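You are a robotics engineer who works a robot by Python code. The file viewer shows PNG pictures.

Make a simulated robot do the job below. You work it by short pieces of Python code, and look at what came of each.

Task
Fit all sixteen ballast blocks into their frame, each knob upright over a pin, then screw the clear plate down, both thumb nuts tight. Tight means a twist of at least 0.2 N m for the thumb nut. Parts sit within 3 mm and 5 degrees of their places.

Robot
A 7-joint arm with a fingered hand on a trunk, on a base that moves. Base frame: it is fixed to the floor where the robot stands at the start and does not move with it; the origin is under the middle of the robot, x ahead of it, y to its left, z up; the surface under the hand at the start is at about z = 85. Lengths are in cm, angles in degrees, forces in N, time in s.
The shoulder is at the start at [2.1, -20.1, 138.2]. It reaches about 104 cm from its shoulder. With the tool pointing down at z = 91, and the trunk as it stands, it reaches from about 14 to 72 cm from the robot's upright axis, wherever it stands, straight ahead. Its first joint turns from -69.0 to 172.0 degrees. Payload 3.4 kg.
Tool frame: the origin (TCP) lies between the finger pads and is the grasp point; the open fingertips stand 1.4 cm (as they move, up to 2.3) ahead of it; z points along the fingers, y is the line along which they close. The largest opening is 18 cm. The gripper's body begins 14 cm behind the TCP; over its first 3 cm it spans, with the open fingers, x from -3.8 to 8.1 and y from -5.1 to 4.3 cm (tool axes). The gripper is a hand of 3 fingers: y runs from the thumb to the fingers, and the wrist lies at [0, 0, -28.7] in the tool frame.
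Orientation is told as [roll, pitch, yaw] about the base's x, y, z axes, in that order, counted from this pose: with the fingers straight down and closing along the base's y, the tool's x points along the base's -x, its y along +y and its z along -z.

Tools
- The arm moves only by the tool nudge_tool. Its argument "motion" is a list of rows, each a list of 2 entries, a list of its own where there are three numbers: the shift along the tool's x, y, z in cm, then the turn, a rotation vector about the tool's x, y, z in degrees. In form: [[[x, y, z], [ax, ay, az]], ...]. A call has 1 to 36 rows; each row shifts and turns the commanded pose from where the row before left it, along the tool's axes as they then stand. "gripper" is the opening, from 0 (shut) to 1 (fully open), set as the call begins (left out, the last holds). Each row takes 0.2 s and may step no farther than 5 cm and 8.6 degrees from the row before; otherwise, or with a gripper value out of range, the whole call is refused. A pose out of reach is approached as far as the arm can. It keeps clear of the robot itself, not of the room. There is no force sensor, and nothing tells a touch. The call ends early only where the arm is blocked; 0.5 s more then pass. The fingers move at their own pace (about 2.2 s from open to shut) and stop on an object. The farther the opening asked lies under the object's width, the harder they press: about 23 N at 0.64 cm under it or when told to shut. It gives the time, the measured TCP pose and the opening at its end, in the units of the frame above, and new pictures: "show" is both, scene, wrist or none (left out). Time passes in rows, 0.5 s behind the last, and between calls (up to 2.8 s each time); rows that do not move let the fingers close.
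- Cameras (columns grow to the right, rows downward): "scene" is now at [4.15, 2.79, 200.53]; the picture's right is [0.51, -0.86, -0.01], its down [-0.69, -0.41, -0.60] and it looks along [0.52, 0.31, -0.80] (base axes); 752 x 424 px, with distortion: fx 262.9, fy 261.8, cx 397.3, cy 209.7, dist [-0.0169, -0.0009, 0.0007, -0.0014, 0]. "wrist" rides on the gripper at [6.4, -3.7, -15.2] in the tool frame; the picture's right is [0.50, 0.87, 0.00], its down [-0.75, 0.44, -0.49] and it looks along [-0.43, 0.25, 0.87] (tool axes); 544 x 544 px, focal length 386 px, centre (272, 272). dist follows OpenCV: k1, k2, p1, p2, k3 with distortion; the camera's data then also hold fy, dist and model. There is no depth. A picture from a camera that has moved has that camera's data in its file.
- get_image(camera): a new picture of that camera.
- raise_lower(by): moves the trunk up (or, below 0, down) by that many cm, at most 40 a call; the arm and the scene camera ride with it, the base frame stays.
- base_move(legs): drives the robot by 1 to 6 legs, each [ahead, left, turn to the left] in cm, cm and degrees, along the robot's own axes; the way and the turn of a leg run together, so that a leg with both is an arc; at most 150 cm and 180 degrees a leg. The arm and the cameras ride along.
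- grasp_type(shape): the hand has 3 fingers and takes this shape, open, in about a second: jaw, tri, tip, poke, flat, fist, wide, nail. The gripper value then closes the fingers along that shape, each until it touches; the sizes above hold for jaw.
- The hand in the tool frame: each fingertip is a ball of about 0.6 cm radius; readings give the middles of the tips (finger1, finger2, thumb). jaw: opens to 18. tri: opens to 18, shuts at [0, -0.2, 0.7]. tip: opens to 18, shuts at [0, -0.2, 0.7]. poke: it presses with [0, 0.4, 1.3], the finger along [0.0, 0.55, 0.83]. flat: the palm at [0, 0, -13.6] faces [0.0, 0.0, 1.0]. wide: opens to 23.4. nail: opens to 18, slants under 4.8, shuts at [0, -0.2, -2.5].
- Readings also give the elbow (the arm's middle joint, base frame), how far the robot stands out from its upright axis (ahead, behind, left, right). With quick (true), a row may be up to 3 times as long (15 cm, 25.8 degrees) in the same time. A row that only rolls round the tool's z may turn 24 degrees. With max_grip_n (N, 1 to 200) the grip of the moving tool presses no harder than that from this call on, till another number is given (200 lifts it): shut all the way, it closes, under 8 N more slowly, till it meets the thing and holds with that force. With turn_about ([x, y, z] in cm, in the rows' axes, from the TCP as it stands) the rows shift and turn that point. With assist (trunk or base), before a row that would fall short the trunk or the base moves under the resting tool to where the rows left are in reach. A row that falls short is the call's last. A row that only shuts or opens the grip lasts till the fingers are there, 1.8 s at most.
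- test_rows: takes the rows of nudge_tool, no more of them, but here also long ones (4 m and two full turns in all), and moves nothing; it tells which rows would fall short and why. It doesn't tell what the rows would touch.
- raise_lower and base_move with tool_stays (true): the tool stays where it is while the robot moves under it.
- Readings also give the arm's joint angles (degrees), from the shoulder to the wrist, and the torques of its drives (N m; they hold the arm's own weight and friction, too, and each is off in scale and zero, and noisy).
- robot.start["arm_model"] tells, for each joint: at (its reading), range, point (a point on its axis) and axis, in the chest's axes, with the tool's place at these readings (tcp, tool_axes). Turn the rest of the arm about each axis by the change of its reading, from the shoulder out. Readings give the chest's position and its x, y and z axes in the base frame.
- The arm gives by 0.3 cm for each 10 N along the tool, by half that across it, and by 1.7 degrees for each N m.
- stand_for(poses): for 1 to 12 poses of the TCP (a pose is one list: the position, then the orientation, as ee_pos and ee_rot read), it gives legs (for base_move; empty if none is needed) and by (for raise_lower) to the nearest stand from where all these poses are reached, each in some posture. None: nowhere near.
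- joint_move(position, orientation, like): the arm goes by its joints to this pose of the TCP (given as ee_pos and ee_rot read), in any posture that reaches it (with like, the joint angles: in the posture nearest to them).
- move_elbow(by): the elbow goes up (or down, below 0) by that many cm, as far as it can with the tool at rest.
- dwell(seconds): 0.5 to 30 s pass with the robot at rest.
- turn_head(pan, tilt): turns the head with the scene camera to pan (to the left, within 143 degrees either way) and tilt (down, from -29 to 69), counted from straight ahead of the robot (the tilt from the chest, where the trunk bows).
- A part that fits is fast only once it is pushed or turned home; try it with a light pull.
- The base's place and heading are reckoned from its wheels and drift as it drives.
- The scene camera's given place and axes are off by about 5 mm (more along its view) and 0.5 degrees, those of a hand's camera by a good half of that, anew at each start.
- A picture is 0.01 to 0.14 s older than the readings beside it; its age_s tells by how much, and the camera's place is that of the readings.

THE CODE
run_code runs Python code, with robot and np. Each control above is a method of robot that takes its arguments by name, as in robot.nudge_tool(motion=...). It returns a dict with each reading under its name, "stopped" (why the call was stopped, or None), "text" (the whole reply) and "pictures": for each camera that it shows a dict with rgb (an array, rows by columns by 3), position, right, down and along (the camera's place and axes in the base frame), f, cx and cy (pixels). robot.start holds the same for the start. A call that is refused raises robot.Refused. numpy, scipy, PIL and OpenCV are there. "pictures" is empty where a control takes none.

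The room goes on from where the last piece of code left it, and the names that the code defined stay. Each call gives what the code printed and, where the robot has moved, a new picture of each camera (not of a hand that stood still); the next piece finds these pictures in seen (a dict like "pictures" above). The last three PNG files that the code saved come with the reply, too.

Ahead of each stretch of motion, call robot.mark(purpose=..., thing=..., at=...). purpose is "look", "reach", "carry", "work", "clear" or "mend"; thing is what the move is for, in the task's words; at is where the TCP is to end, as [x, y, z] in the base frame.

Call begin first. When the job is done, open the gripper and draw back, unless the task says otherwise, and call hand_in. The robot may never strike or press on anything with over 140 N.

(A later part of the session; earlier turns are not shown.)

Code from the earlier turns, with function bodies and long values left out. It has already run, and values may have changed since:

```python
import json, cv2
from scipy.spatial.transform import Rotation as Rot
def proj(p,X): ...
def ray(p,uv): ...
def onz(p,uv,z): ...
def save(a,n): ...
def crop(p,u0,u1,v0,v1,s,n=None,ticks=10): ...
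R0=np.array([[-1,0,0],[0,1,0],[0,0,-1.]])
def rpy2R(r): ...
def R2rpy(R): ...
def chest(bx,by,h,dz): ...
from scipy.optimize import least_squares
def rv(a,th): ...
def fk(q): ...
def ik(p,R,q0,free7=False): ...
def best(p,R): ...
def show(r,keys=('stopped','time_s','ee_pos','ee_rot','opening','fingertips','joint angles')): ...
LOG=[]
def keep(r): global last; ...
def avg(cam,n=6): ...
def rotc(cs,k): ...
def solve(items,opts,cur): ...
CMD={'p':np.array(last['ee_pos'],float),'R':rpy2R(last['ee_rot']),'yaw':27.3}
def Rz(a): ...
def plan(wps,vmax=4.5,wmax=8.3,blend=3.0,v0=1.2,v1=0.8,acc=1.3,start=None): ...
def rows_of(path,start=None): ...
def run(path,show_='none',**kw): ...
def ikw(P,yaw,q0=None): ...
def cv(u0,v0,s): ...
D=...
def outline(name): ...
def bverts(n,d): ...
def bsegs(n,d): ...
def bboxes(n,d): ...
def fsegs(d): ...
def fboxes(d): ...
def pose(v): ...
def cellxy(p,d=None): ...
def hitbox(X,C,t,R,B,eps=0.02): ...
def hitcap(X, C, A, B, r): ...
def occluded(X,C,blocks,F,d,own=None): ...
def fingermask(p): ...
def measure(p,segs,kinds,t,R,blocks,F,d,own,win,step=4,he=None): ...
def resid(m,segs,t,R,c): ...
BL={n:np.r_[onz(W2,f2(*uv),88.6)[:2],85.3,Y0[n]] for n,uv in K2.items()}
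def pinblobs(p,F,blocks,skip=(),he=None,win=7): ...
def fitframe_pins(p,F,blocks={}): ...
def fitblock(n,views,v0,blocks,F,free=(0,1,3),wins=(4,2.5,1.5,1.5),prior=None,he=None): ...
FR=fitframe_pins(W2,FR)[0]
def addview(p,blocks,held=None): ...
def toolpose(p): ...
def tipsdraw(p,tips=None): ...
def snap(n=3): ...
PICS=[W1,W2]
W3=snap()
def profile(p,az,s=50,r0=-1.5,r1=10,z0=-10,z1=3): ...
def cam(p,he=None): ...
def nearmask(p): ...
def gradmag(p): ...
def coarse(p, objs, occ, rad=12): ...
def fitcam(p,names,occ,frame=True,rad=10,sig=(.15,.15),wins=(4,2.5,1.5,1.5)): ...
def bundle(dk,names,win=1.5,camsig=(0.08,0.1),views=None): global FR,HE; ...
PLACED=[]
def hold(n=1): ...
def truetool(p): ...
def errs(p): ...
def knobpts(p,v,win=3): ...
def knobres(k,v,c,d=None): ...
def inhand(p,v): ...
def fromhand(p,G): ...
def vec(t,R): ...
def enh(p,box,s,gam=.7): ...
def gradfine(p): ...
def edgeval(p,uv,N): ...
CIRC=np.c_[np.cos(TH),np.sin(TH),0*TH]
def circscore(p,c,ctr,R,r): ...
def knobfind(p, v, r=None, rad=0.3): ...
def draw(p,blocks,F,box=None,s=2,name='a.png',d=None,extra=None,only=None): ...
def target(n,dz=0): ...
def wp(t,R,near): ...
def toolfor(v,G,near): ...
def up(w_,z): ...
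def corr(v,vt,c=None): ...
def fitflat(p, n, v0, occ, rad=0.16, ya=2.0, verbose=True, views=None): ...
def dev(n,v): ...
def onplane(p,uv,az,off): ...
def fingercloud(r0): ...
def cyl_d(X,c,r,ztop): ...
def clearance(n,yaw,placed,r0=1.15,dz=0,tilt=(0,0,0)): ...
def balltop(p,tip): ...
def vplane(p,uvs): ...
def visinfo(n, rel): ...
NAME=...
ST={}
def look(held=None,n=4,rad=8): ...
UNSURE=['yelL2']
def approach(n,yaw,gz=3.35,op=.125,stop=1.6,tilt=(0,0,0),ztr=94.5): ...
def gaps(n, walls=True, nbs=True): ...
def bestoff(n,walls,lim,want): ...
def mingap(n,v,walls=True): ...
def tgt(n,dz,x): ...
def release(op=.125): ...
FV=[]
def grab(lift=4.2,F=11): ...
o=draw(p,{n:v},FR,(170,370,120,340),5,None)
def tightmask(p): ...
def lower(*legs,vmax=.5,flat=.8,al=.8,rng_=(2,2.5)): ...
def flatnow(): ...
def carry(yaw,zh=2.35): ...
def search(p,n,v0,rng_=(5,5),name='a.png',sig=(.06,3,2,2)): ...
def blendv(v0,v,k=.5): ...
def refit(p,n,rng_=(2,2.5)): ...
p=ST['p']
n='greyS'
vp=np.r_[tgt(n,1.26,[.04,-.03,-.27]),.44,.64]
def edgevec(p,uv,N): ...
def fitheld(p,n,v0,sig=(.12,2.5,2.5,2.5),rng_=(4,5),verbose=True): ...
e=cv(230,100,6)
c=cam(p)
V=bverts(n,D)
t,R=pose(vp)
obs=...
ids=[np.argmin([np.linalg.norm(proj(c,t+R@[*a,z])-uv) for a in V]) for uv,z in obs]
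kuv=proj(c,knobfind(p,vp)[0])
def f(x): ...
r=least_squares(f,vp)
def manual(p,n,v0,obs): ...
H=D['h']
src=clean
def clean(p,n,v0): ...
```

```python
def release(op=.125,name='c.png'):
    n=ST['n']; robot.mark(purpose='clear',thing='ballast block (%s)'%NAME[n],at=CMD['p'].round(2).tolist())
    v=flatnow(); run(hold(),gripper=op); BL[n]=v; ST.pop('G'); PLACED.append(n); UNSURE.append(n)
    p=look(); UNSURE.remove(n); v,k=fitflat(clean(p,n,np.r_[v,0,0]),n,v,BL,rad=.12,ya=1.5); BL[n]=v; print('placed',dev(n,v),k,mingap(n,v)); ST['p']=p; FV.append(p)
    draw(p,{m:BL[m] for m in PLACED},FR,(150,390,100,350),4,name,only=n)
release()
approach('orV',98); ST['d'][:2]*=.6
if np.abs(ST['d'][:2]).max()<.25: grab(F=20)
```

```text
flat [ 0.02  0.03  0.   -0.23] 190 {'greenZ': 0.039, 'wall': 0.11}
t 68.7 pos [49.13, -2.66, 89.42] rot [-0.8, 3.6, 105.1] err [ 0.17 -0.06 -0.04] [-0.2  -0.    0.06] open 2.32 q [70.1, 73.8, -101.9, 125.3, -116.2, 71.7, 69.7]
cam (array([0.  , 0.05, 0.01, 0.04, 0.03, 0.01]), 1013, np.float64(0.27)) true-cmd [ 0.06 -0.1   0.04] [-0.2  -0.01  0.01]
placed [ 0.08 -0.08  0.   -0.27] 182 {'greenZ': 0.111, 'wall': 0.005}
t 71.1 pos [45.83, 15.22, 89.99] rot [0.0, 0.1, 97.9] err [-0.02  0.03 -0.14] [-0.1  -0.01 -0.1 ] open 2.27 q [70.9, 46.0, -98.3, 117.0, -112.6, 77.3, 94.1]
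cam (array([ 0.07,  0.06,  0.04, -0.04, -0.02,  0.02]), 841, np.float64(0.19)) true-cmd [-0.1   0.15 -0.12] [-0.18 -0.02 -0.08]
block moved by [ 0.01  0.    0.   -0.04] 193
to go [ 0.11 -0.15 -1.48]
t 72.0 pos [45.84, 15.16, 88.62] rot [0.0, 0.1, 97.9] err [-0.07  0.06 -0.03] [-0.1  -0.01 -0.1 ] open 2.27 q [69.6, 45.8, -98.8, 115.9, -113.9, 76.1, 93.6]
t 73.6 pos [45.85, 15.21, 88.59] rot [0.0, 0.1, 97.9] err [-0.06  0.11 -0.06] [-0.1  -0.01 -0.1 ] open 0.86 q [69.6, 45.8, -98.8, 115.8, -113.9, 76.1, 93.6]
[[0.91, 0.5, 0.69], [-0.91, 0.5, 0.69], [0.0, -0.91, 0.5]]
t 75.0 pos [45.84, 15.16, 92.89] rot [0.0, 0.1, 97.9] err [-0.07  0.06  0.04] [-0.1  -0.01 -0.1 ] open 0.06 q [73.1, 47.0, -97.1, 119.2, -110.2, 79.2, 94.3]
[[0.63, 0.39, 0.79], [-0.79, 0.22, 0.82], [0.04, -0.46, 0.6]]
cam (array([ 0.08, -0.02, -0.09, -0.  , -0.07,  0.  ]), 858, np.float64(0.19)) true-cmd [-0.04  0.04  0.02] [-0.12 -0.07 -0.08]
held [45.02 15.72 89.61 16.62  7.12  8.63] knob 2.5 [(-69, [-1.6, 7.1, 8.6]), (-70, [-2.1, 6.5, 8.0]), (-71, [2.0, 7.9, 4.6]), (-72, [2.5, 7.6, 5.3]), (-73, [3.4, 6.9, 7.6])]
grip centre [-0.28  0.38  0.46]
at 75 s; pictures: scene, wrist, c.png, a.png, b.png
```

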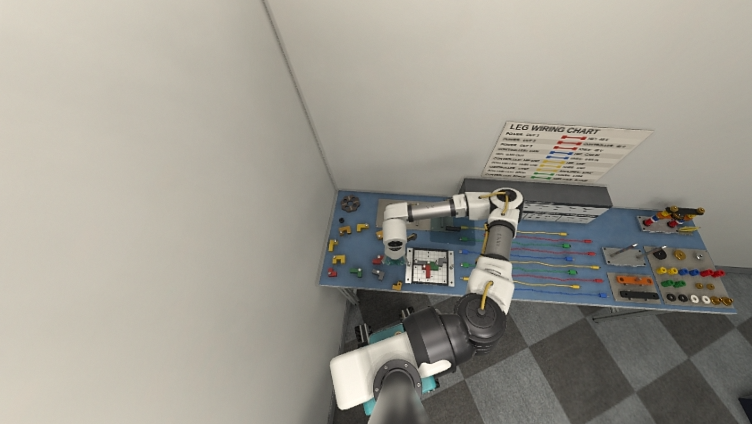

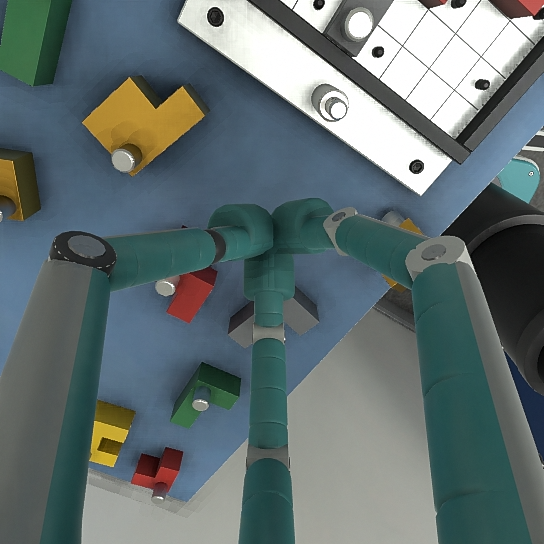

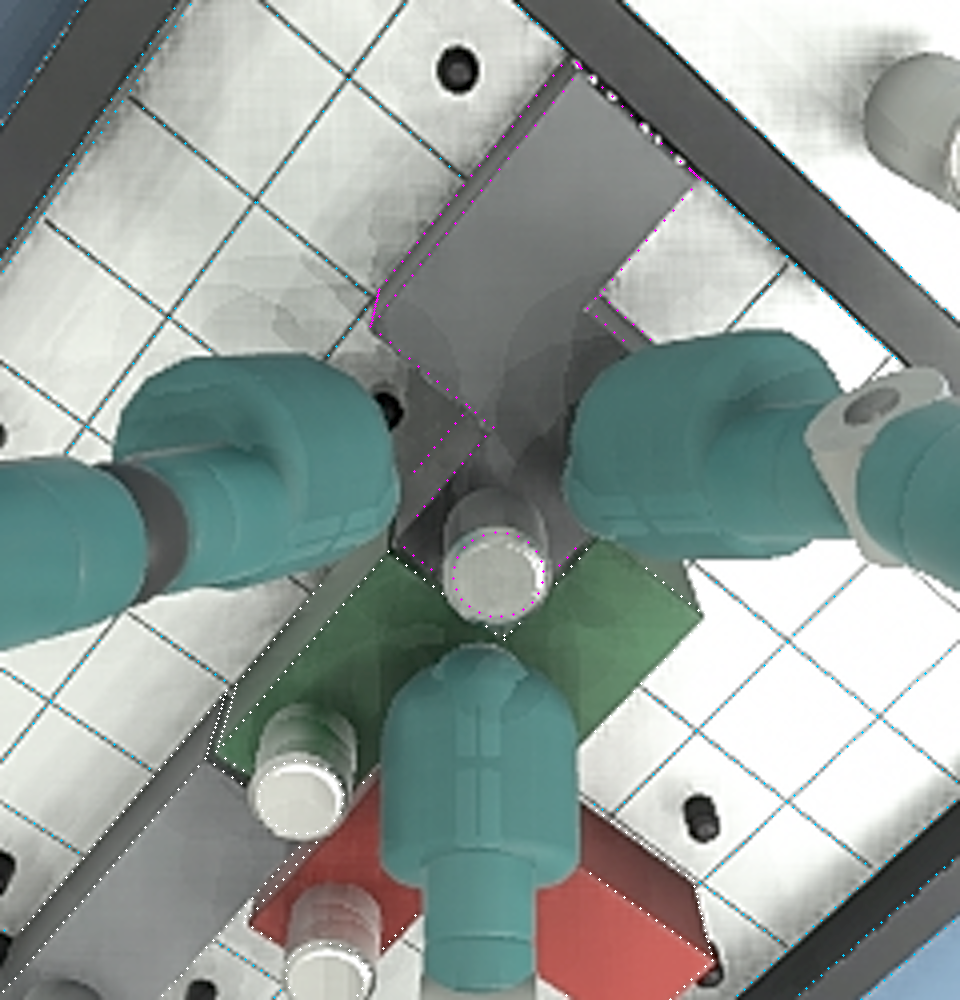

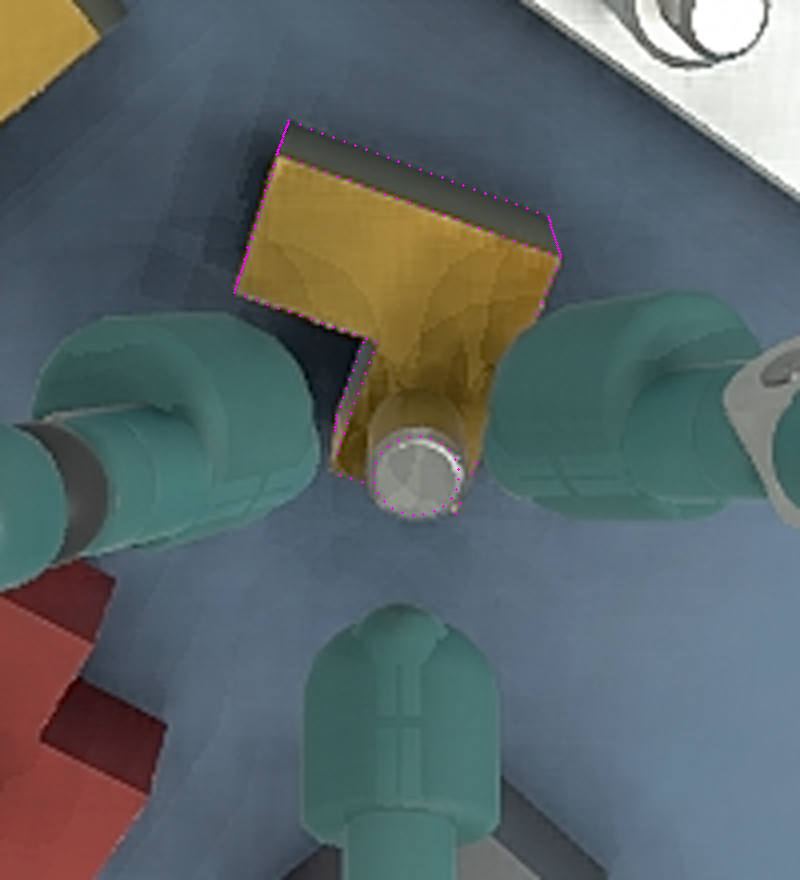

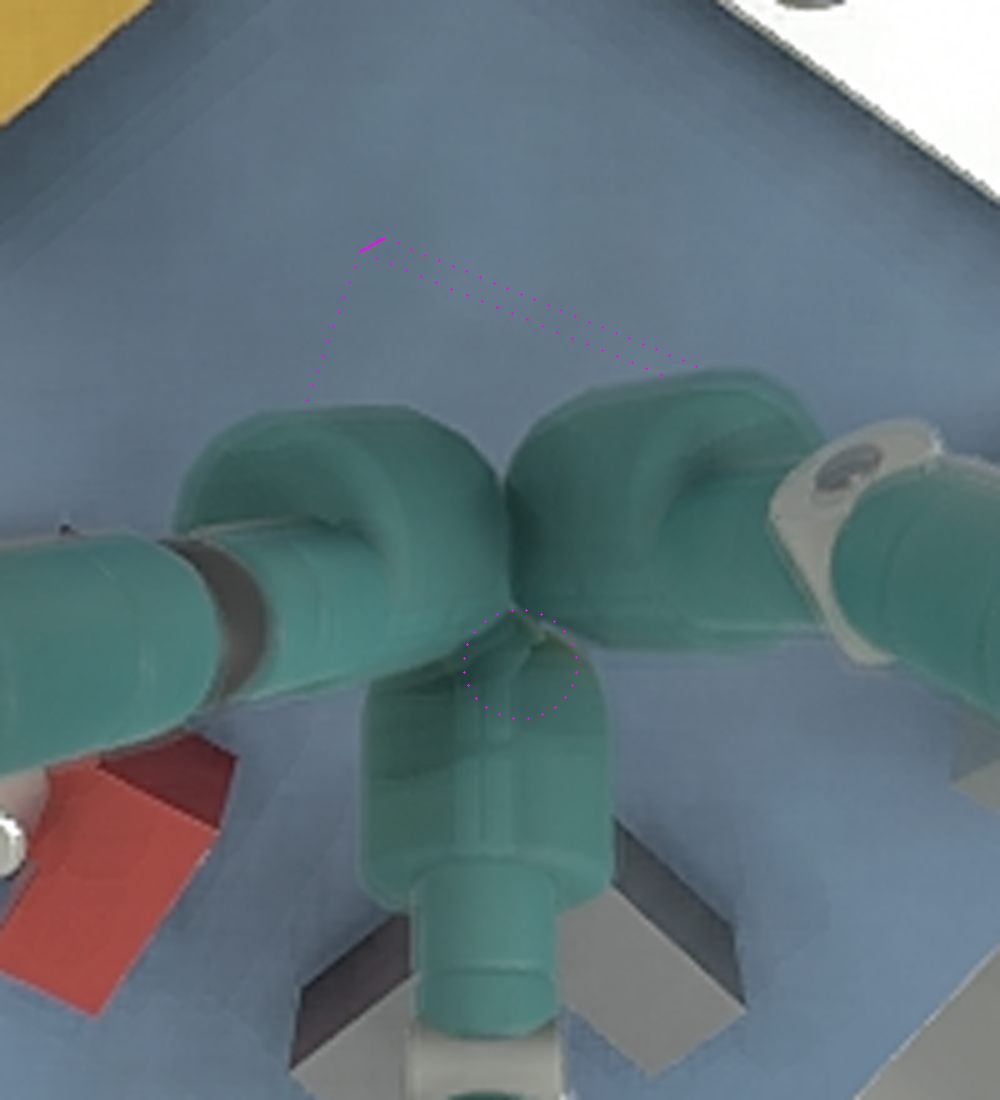

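```python
ST.pop('G',None); UNSURE.append('orV')
p=look(n=8); PX=p
crop(p,350,470,180,320,8,'a.png')
S2=avg('scene',10); crop(S2,365,425,245,305,16,'b.png')
for r in LOG[-3:]: print(r['joint torques'],r['fingertips'],r['opening'])
```

```text
cam (array([ 0.07, -0.03, -0.08, -0.01, -0.06,  0.01]), 858, np.float64(0.2)) true-cmd [-0.04  0.04  0.01] [-0.13 -0.07 -0.08]
[16.01, 1.23, 7.03, 3.1, 0.62, -0.12, -0.02] [[1.52, 0.9, 0.81], [-1.51, 0.86, 0.71], [0.02, -1.71, 0.67]] 2.27
[16.95, 1.95, 7.26, 3.42, 0.76, -0.06, 0.01] [[0.91, 0.5, 0.69], [-0.91, 0.5, 0.69], [0.0, -0.91, 0.5]] 0.86
[16.73, 0.98, 7.33, 2.66, 0.82, -0.01, 0.0] [[0.63, 0.39, 0.79], [-0.79, 0.22, 0.82], [0.04, -0.46, 0.6]] 0.06
at 75 s; pictures: a.png, b.png
```

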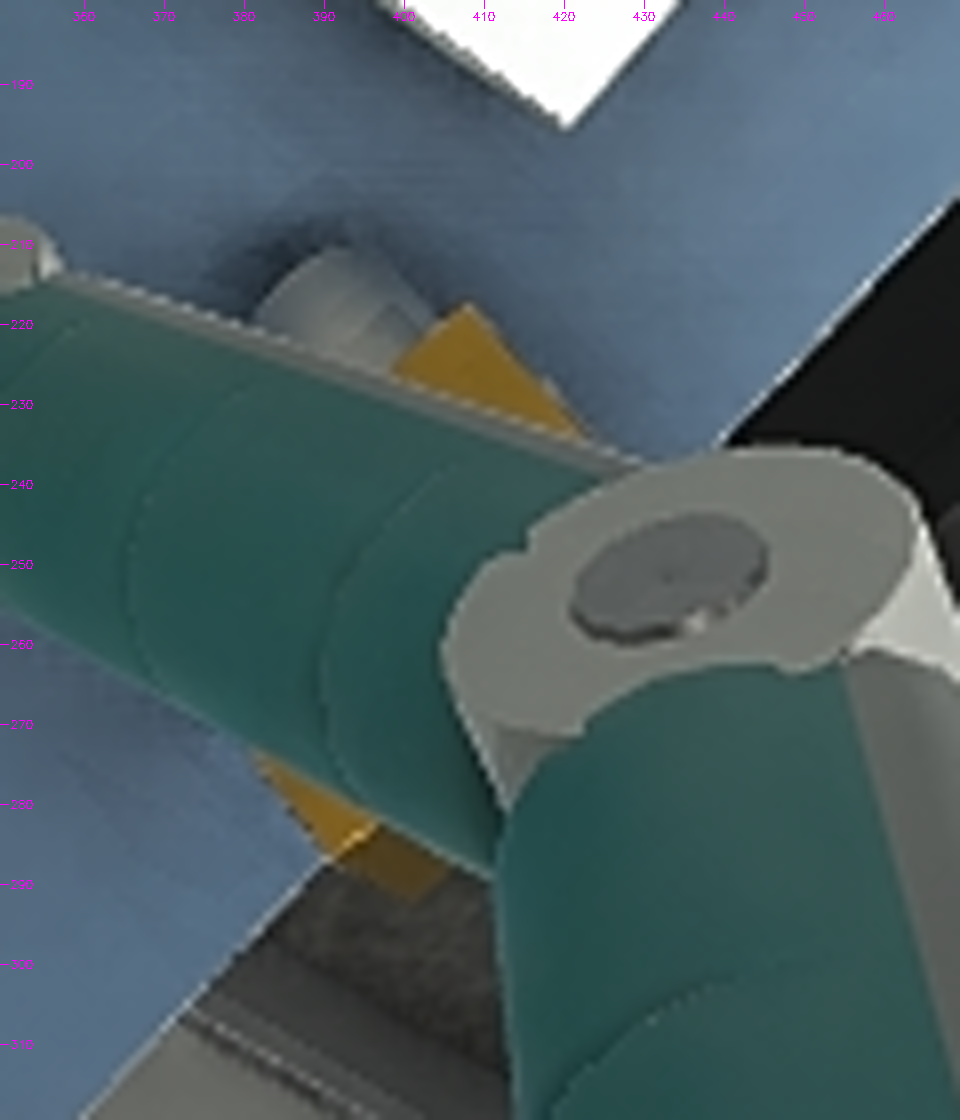

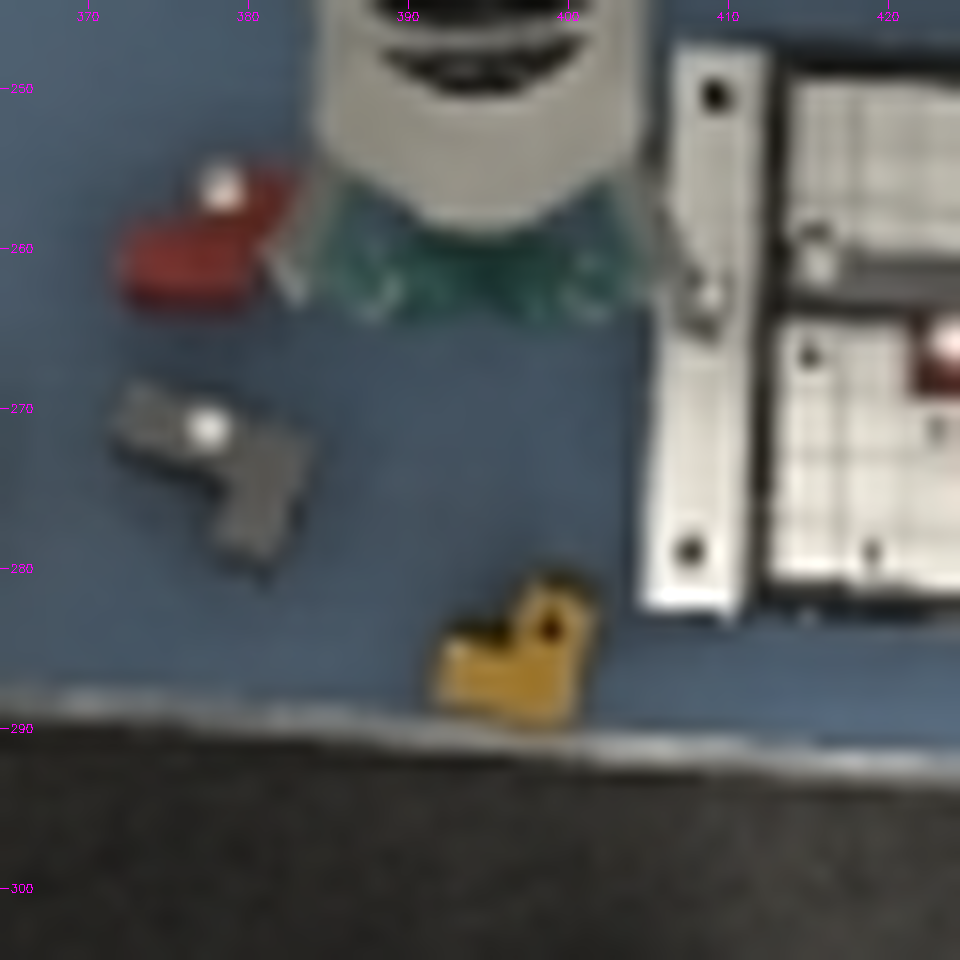

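```python
n='orV'; a_=D['pitch']*1.5-D['g']; HH=D['h']
def lying(x,y,az,th):
    # (x,y): middle of the edge that rests on the bench; az: heading of the knob arm; th: tilt of the knob arm
    u=Rz(az)@[np.cos(np.radians(th)),0,np.sin(np.radians(th))]; w_=Rz(az)@[0,1,0]; R=np.array([w_,u,np.cross(w_,u)]).T
    return np.array([x,y,D['zt']])-R@[D['pitch']/2,-a_,HH],R
def drawT(p,n,t,R,box,s,name=None):
    c=cam(p) if p['f']>300 else p; o=crop(p,*box,s,None,10).copy(); o=(255*(o/255.)**.75).astype(np.uint8)
    X=np.concatenate([a+(b-a)*np.linspace(0,1,int(np.linalg.norm(b-a)/.15)+2)[:,None] for a,b in bsegs(n,D)]+[.6*CIRC[::2]+[0,0,HH+1.35],.6*CIRC[::2]+[0,0,HH],.33*CIRC[::4]])@R.T+t
    for u,v in (proj(c,X[~hitbox(X,np.array(c['position']),t,R,bboxes(n,D))])-[box[0],box[2]]+.5)*s: cv2.circle(o,(int(u),int(v)),1,(255,0,255),-1)
    if name: save(o,name)
    return o
e=cv(350,180,8); c=cam(PX); V=bverts(n,D); print(V)
def f(x):
    t,R=lying(*x,33.5); hw=D['pitch']/2-D['g']
    return np.r_[proj(c,t+R@[-hw,hw,0])-e(468,305),proj(c,t+R@[a_,-a_,0])-e(410,900),proj(c,t+R@[a_,-a_+2*hw,0])-e(328,857)]
r=least_squares(f,[36.5,13.5,1],loss='soft_l1'); print(r.x,r.fun); LY=r.x
t,R=lying(*LY,33.5); save(np.hstack([drawT(PX,n,t,R,(350,470,180,320),5),drawT(S2,n,t,R,(380,415,265,300),20)]),'a.png')
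```

```text
[[ 0.86 -0.95]
 [ 0.86  0.86]
 [-0.86  0.86]
 [-0.86 -2.66]
 [ 2.66 -2.66]
 [ 2.66 -0.95]]
[36.89 13.04  9.88] [ 0.3  19.17  0.88 -4.47 -3.02 -0.27]
at 75 s; pictures: a.png
```

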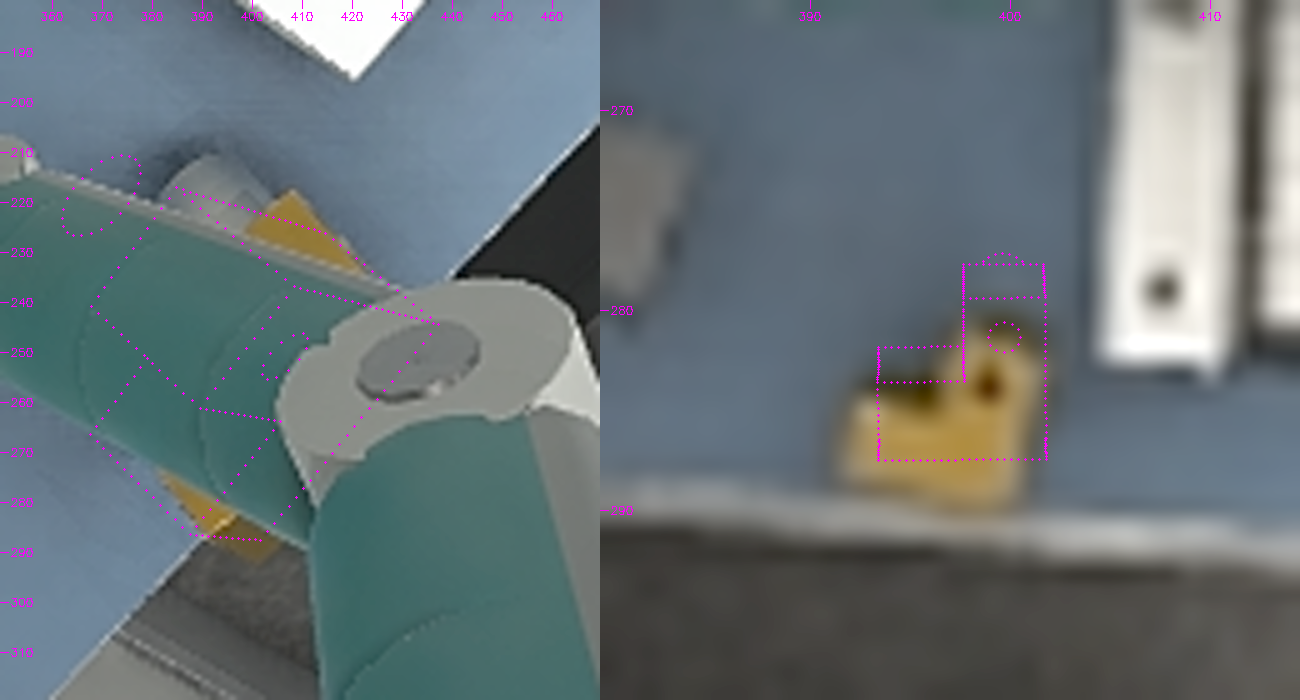

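```python
hw=D['pitch']/2-D['g']
def f(x):
    t,R=lying(*x,33.5)
    return np.r_[proj(c,t+R@[-hw,hw,HH])-e(468,305),proj(c,t+R@[a_,-a_,0])-e(410,900),proj(c,t+R@[a_,-a_+2*hw,0])-e(328,857)]
r=least_squares(f,[36.5,13.5,1],loss='soft_l1'); print(r.x,r.fun); LY=r.x
t,R=lying(*LY,33.5); save(np.hstack([drawT(PX,n,t,R,(350,470,180,320),6),drawT(S2,n,t,R,(380,415,265,300),24)[:, :600]]),'a.png')
print('edge',[onz(c,uv,D['zt']).round(2) for uv in (e(958,200),e(720,440),e(330,858),e(85,1115))])
```

```text
[36.24 13.01 -5.16] [-0.02 -0.21 -0.18 -0.02  0.19  0.27]
edge [array([35.61,  8.23, 85.18]), array([35.48, 10.71, 85.18]), array([35.04, 15.42, 85.18]), array([34.77, 18.73, 85.18])]
at 75 s; pictures: a.png
```

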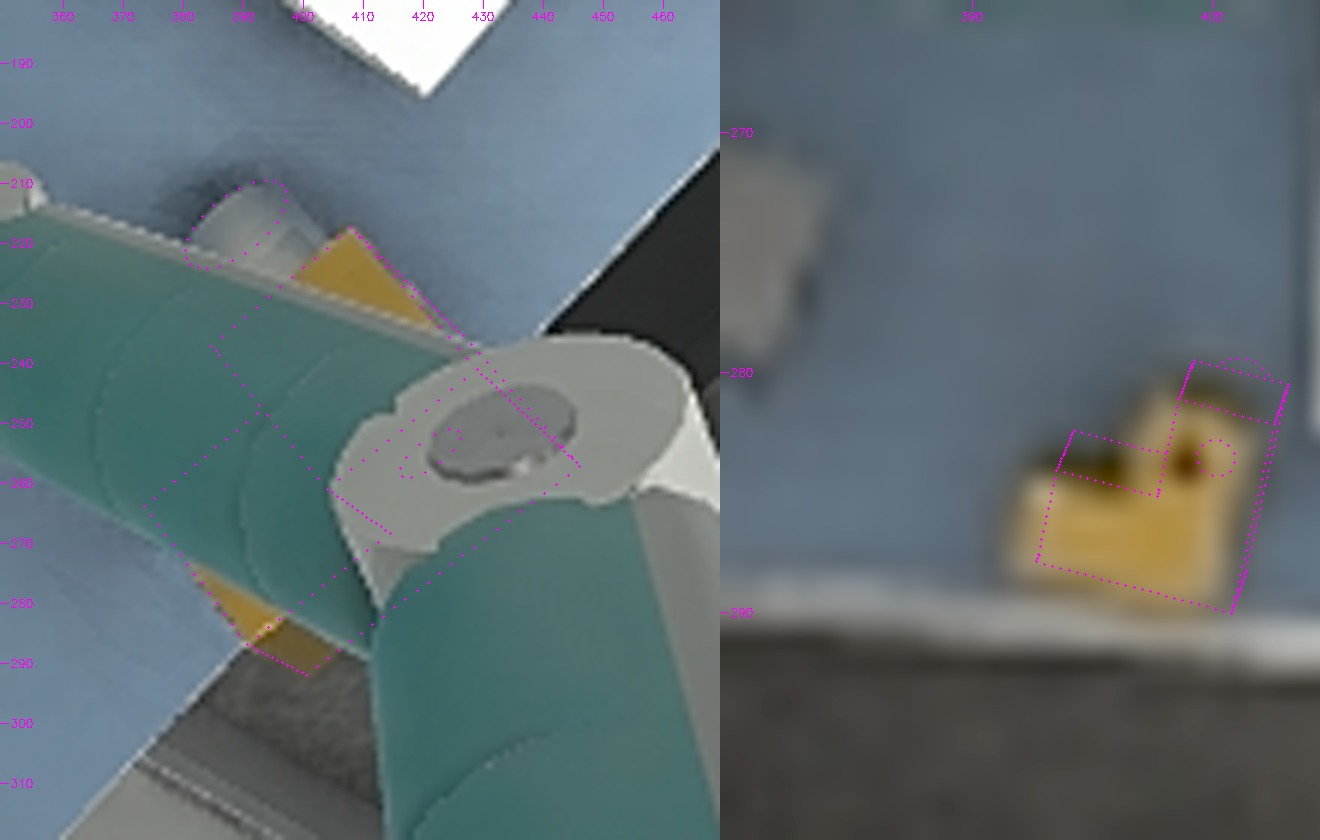

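```python
def uwt(T,u,w_,t_): return T[0]+T[1]@[w_-hw,u-a_,HH-t_]
T0=lying(*LY,33.5)
def bodygrasp(T,az,lean,tc=1.12):
    tilt=Rz(az)@[0,-lean,0]; yaw=az+135; R=Rot.from_rotvec(tilt,degrees=True).as_matrix()@Rz(yaw)@R0
    return (uwt(T,1.1,1.1,tc)-R@[.03,.08,.55],yaw,tilt),R
for lean in (15,20,25):
    g,R=bodygrasp(T0,LY[2],lean); pre=(g[0]-R[:,2]*4,)+g[1:]
    pa=plan([(CMD['p']+[-2,0,2],105,g[2]*.3),pre,g]); print(lean,g,robot.test_rows(motion=rows_of(pa))['text'])
    c_=np.array(last['chest position']); Rc=np.array(last['chest axes']).T; q,e_=ik(Rc.T@(g[0]-c_),Rc.T@R,np.array(last['joint angles'])); print(q.round(0),e_,(Rc@fk(q)[2].T).T[[3,5]]+c_)
```

```text
15 (array([36.38, 12.42, 87.26]), np.float64(129.83660744152905), array([ -1.35, -14.94,   0.  ])) every row is in reach
fingertips at the last pose, as now bent (base frame): [[36.5, 11.8, 86.6], [36.0, 12.6, 86.4], [36.8, 12.6, 86.7]]
[  75.   28. -120.  132. -134.   86.  102.] 0.005578250435793974 [[ 57.19  -4.93 127.89]
 [ 28.99  13.08 115.01]]
20 (array([36.34, 12.42, 87.25]), np.float64(129.83660744152905), array([ -1.8 , -19.92,   0.  ])) every row is in reach
fingertips at the last pose, as now bent (base frame): [[36.5, 11.8, 86.5], [36.1, 12.6, 86.4], [36.8, 12.6, 86.7]]
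[  78.   19. -126.  132. -135.   88.  112.] 0.005839561408421381 [[ 56.74   0.77 129.02]
 [ 26.57  13.3  114.24]]
25 (array([36.29, 12.42, 87.23]), np.float64(129.83660744152905), array([ -2.25, -24.9 ,   0.  ])) every row is in reach
fingertips at the last pose, as now bent (base frame): [[36.6, 11.8, 86.6], [36.1, 12.6, 86.3], [36.8, 12.6, 86.8]]
[  80.   11. -130.  131. -135.   92.  120.] 0.005906439718663923 [[ 55.36   5.91 129.33]
 [ 24.21  13.52 113.27]]
at 75 s; pictures: scene, wrist
```

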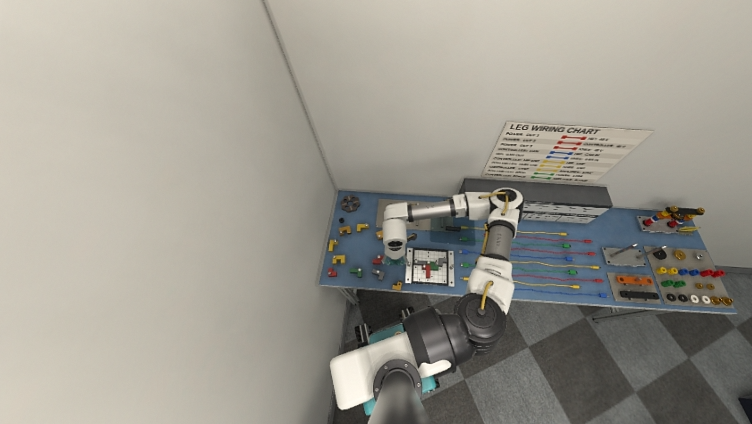

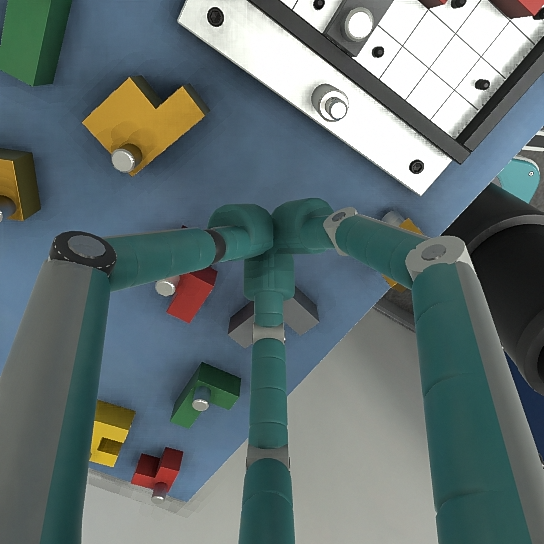

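```python
ax=np.array([9.3,9.6])
for p_,uvs in [(W3,[(338,275),(362,350),(388,420),(410,480)]),(PICS[[i for i,a in enumerate(PICS) if abs(a['cmd']['p'][1]-34.35)<.3 and a['cmd']['p'][2]>92][0]],[(372,400),(383,470),(392,530)])]:
    c_=cam(p_)
    for uv in uvs:
        d_=ray(c_,uv); o=c_['position']; s_=((ax-o[:2])@d_[:2])/(d_[:2]@d_[:2]); X=o+d_*s_; print('radius %.1f at z %.0f'%(np.linalg.norm(X[:2]-ax),X[2]))
o=np.full((900,900,3),230,np.uint8); px=lambda X:(int((52-X[1])*20),int((72-X[0])*20))
for m,v in BL.items():
    if m=='orV': continue
    t,R=pose(v); cv2.polylines(o,[np.array([px(t+R@[*a,0]) for a in bverts(m,D)])],True,(0,0,0),1); cv2.circle(o,px(t),12,(0,0,200),1); cv2.putText(o,m,px(t),0,.5,(200,0,0))
for x in range(30,72,5):
    for y in range(10,52,5): cv2.circle(o,px((x,y)),2,(0,150,0),-1); cv2.putText(o,'%d,%d'%(x,y),px((x,y)),0,.3,(0,150,0))
t,R=pose(FR); cv2.polylines(o,[np.array([px(t+R@[a,b,0]) for a,b in[(8.05,10.6),(-8.05,10.6),(-8.05,-10.6),(8.05,-10.6)]])],True,(0,0,0),1)
save(o,'a.png')
```

```text
Traceback (most recent call last):
  File "code63", line 3, in <module>
    for p_,uvs in [(W3,[(338,275),(362,350),(388,420),(410,480)]),(PICS[[i for i,a in enumerate(PICS) if abs(a['cmd']['p'][1]-34.35)<.3 and a['cmd']['p'][2]>92][0]],[(372,400),(383,470),(392,530)])]:
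                                                                                                             ~^^^^^^^
KeyError: 'cmd'
at 75 s; pictures: none, as the robot has not moved
```

```python
PG=[a for a in PICS[2:] if abs(a['cmd']['p'][1]-34.35)<.3 and a['cmd']['p'][2]>92][0]
for p_,uvs in [(W3,[(338,275),(362,350),(388,420),(410,480)]),(PG,[(372,400),(383,470),(392,530)])]:
    c_=cam(p_)
    for uv in uvs:
        d_=ray(c_,uv); o=c_['position']; s_=((ax-o[:2])@d_[:2])/(d_[:2]@d_[:2]); X=o+d_*s_; print('radius %.1f at z %.0f'%(np.linalg.norm(X[:2]-ax),X[2]))
def bmap(extra=[]):
    o=np.full((900,900,3),230,np.uint8); px=lambda X:(int((52-X[1])*20),int((72-X[0])*20))
    for m,v in BL.items():
        if m=='orV': continue
        t,R=pose(v); cv2.polylines(o,[np.array([px(t+R@[*a,0]) for a in bverts(m,D)])],True,(0,0,0),1); cv2.circle(o,px(t),12,(0,0,200),1); cv2.putText(o,m,px(t),0,.5,(200,0,0))
    for x in range(30,72,5):
        for y in range(10,52,5): cv2.circle(o,px((x,y)),2,(0,150,0),-1); cv2.putText(o,'%d,%d'%(x,y),px((x,y)),0,.3,(0,150,0))
    t,R=pose(FR); cv2.polylines(o,[np.array([px(t+R@[a,b,0]) for a,b in[(8.05,10.6),(-8.05,10.6),(-8.05,-10.6),(8.05,-10.6)]])],True,(0,0,0),1)
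    save(o,'a.png')
bmap()
```

```text
radius 7.6 at z 46
radius 7.3 at z 67
radius 6.7 at z 78
radius 6.4 at z 85
radius 7.8 at z 65
radius 6.7 at z 76
radius 6.0 at z 84
at 75 s; pictures: a.png
```

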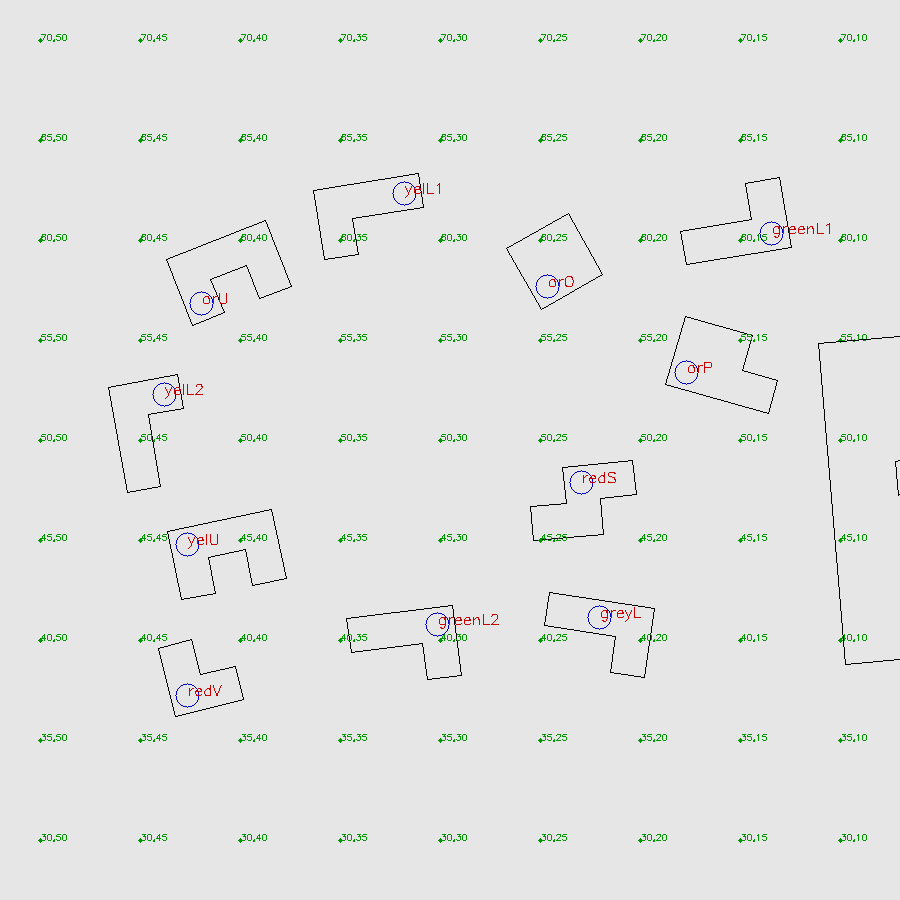

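```python
g,Rg=bodygrasp(T0,LY[2],24); tax=-T0[1][:,2]; pre=(g[0]+tax*3.2,)+g[1:]
robot.mark(purpose='mend',thing='ballast block (orange corner), fallen upside down',at=g[0].round(2).tolist())
run(plan([(pre[0]+[1.5,.5,2.3],125,g[2]*.85),pre],v1=.5,wmax=7),gripper=.215)
p=look(); drawT(p,'orV',*T0,(170,370,110,330),5,'a.png'); print(last['fingertips'])
```

```text
t 77.7 pos [34.5, 12.61, 89.97] rot [-17.7, 16.6, 127.0] err [-0.04  0.03  0.06] [ 0.22 -0.1  -0.19] open 3.88 q [72.8, 15.6, -119.3, 134.9, -134.6, 102.4, 114.6]
cam (array([ 0.  ,  0.15,  0.  , -0.02, -0.15,  0.05]), 426, np.float64(0.13)) true-cmd [-0.06  0.02  0.01] [ 0.19 -0.09 -0.13]
[[2.2, 1.3, 0.68], [-2.17, 1.32, 0.75], [-0.01, -2.62, 0.74]]
at 78 s; pictures: scene, wrist, a.png
```

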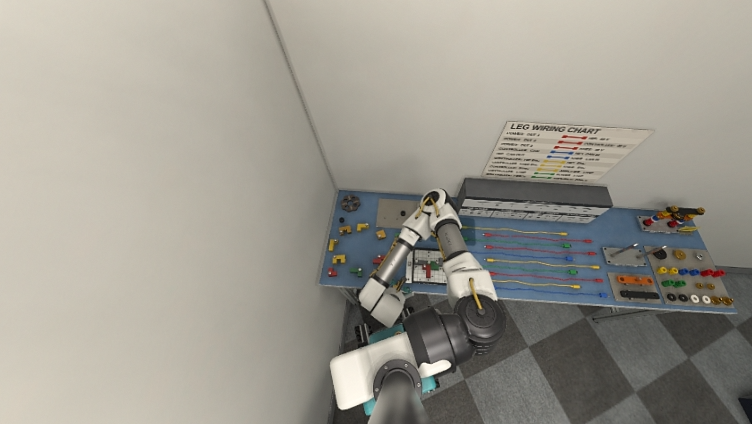

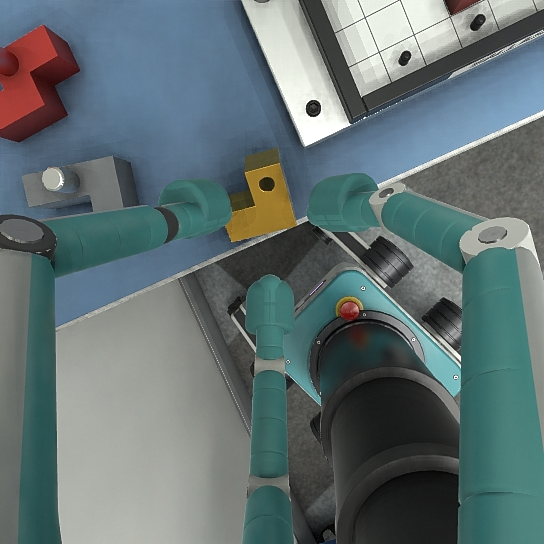

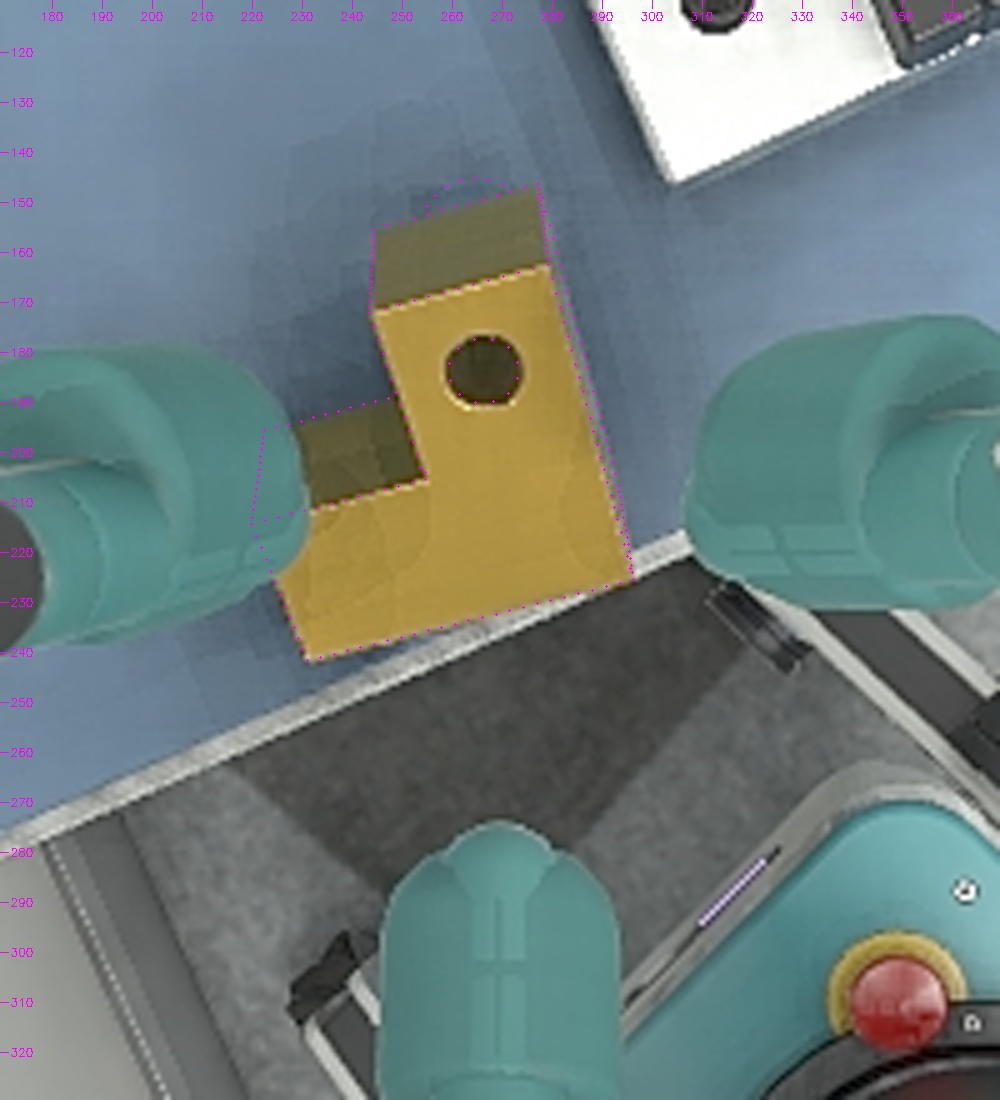

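```python
g=(g[0]+T0[1][:,1]*.08,)+g[1:]
run(plan([g],vmax=.8,v0=.5,v1=.35,acc=.3))
r=run(hold(),gripper=.095,max_grip_n=14); print(r['fingertips'],r['joint torques'])
p=look(); drawT(p,'orV',*T0,(170,370,130,330),5,'a.png')
```

```text
t 79.3 pos [36.34, 12.51, 87.43] rot [-17.4, 16.5, 127.2] err [-0.03  0.09  0.15] [ 0.13  0.19 -0.07] open 3.88 q [72.7, 18.2, -121.8, 131.8, -137.8, 98.0, 111.6]
t 80.7 pos [36.32, 12.52, 87.39] rot [-17.4, 16.5, 127.2] err [-0.05  0.1   0.11] [ 0.13  0.19 -0.07] open 2.41 q [72.7, 18.2, -121.8, 131.7, -137.9, 97.9, 111.5]
[[1.23, 0.73, 0.61], [-1.14, 0.68, 0.53], [-0.02, -1.58, 0.6]] [15.05, -1.05, 5.12, 5.05, 0.63, 0.38, 0.03]
cam (array([ 0.09, -0.1 ,  0.03, -0.01, -0.17,  0.1 ]), 412, np.float64(0.11)) true-cmd [-0.02  0.05 -0.05] [ 0.12  0.02 -0.19]
at 81 s; pictures: scene, wrist, a.png
```

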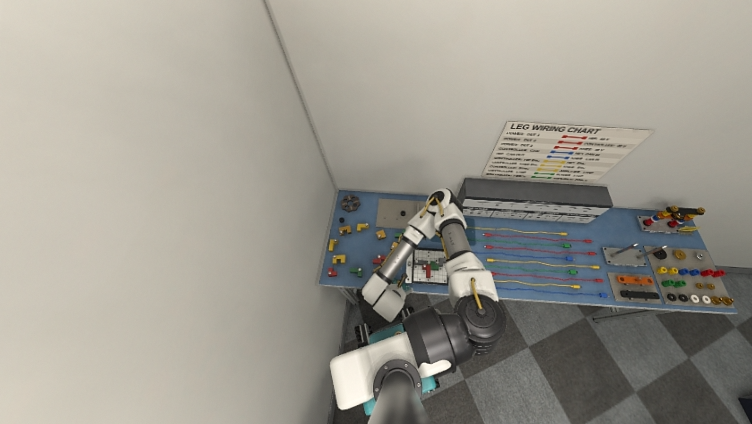

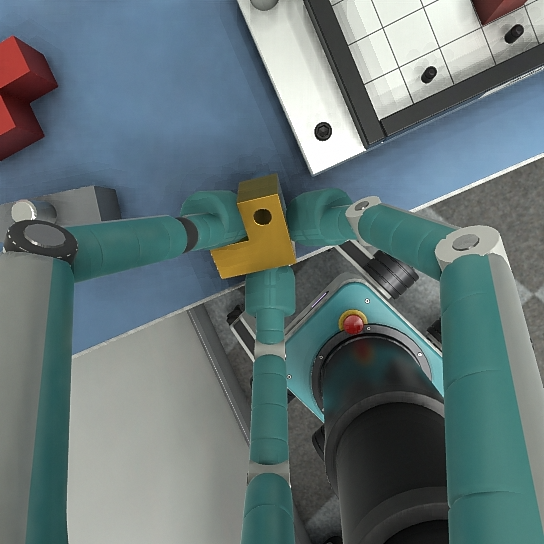

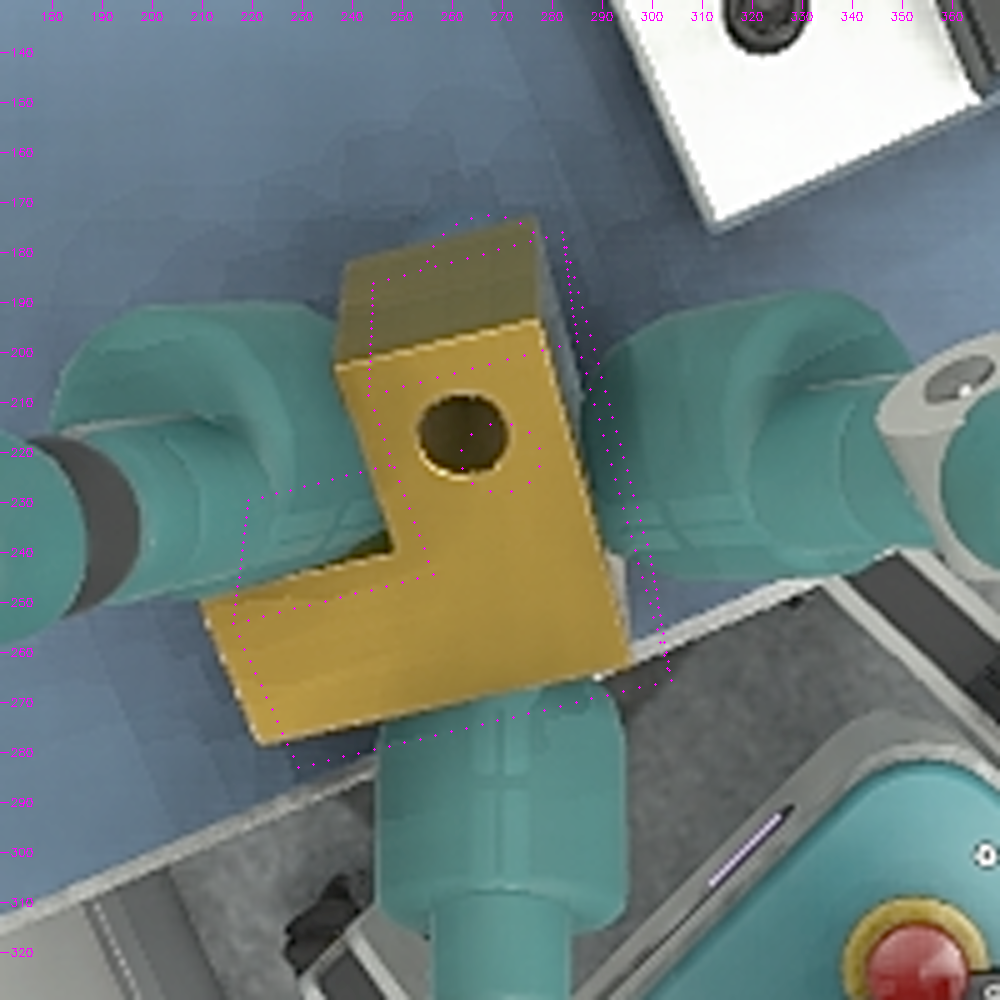

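```python
def fitT(p,n,T,sig=(.4,5),wins=(8,5,3,1.5,1.5)):
    S=bsegs(n,D); c=cam(p); t0,R0_=T; ctr=t0+R0_@[.6,-1.2,1]; x=np.zeros(6)
    def mk(x): dR=Rot.from_rotvec(x[3:],degrees=True).as_matrix(); return ctr+x[:3]+dR@(t0-ctr),dR@R0_
    global occluded
    o_=occluded
    try:
        for win in wins:
            t,R=mk(x); occluded=lambda X,C,*a:hitbox(X,C,t,R,bboxes(n,D)); m=measure(p,S,np.zeros(len(S)),t,R,{},FR,D,n,win,2)
            r=least_squares(lambda x:np.r_[resid(m,S,*mk(x),c),x/np.repeat(sig,3)*.5],x,loss='soft_l1',f_scale=.5); x=r.x
    finally: occluded=o_
    print('fit',x,len(r.fun),np.median(np.abs(r.fun))); return mk(x)
T1=fitT(p,'orV',(T0[0]+[.1,.35,0],T0[1])); t,R=truetool(p); GB=(R.T@(T1[0]-t),R.T@T1[1])
c0=wp(CMD['p'],CMD['R'],CMD['yaw']); dst=c0[0]+[51.5-LY[0],33-LY[1],0]
robot.mark(purpose='mend',thing='ballast block (orange corner): bring it in from the edge',at=dst.round(2).tolist())
run(plan([(c0[0]+[2.5,1.2,1.6],)+c0[1:],(c0[0]+[5.5,2.5,5],)+c0[1:],(dst+[0,0,5.2],)+c0[1:],(dst+[0,0,.5],)+c0[1:]],vmax=3,v0=.5,v1=.4,acc=.7,blend=2))
p=look(); t,R=truetool(p); T1=fitT(p,'orV',(t+R@GB[0],R@GB[1]),wins=(5,3,1.5,1.5)); drawT(p,'orV',*T1,(170,370,130,330),5,'a.png')
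print([uwt(T1,*a).round(2) for a in[(0,0,0),(0,3.52,0),(2.1,.86,-1.4),(-.6,1.5,1.35)]],last['fingertips'])
```

```text
fit [ 0.15 -0.13  0.07 -0.79  1.66 -1.43] 133 0.10290806210547032
t 84.2 pos [51.66, 32.41, 87.72] rot [-17.4, 16.5, 127.2] err [ 0.04  0.   -0.06] [ 0.13  0.19 -0.07] open 2.37 q [80.0, 11.6, -111.4, 94.2, -123.6, 80.9, 80.5]
cam (array([ 0.01,  0.1 , -0.04,  0.02, -0.3 ,  0.09]), 524, np.float64(0.34)) true-cmd [ 0.16  0.12 -0.07] [ 0.24 -0.03 -0.27]
fit [ 0.05  0.05 -0.05  0.32  1.53 -0.29] 142 0.09574247308938622
[array([51.7 , 31.6 , 85.73]), array([52.12, 35.09, 85.69]), array([54.3 , 32.14, 85.58]), array([50.69, 33.24, 86.58])] [[1.23, 0.73, 0.61], [-1.25, 0.66, 0.56], [-0.02, -1.58, 0.6]]
at 84 s; pictures: scene, wrist, a.png
```

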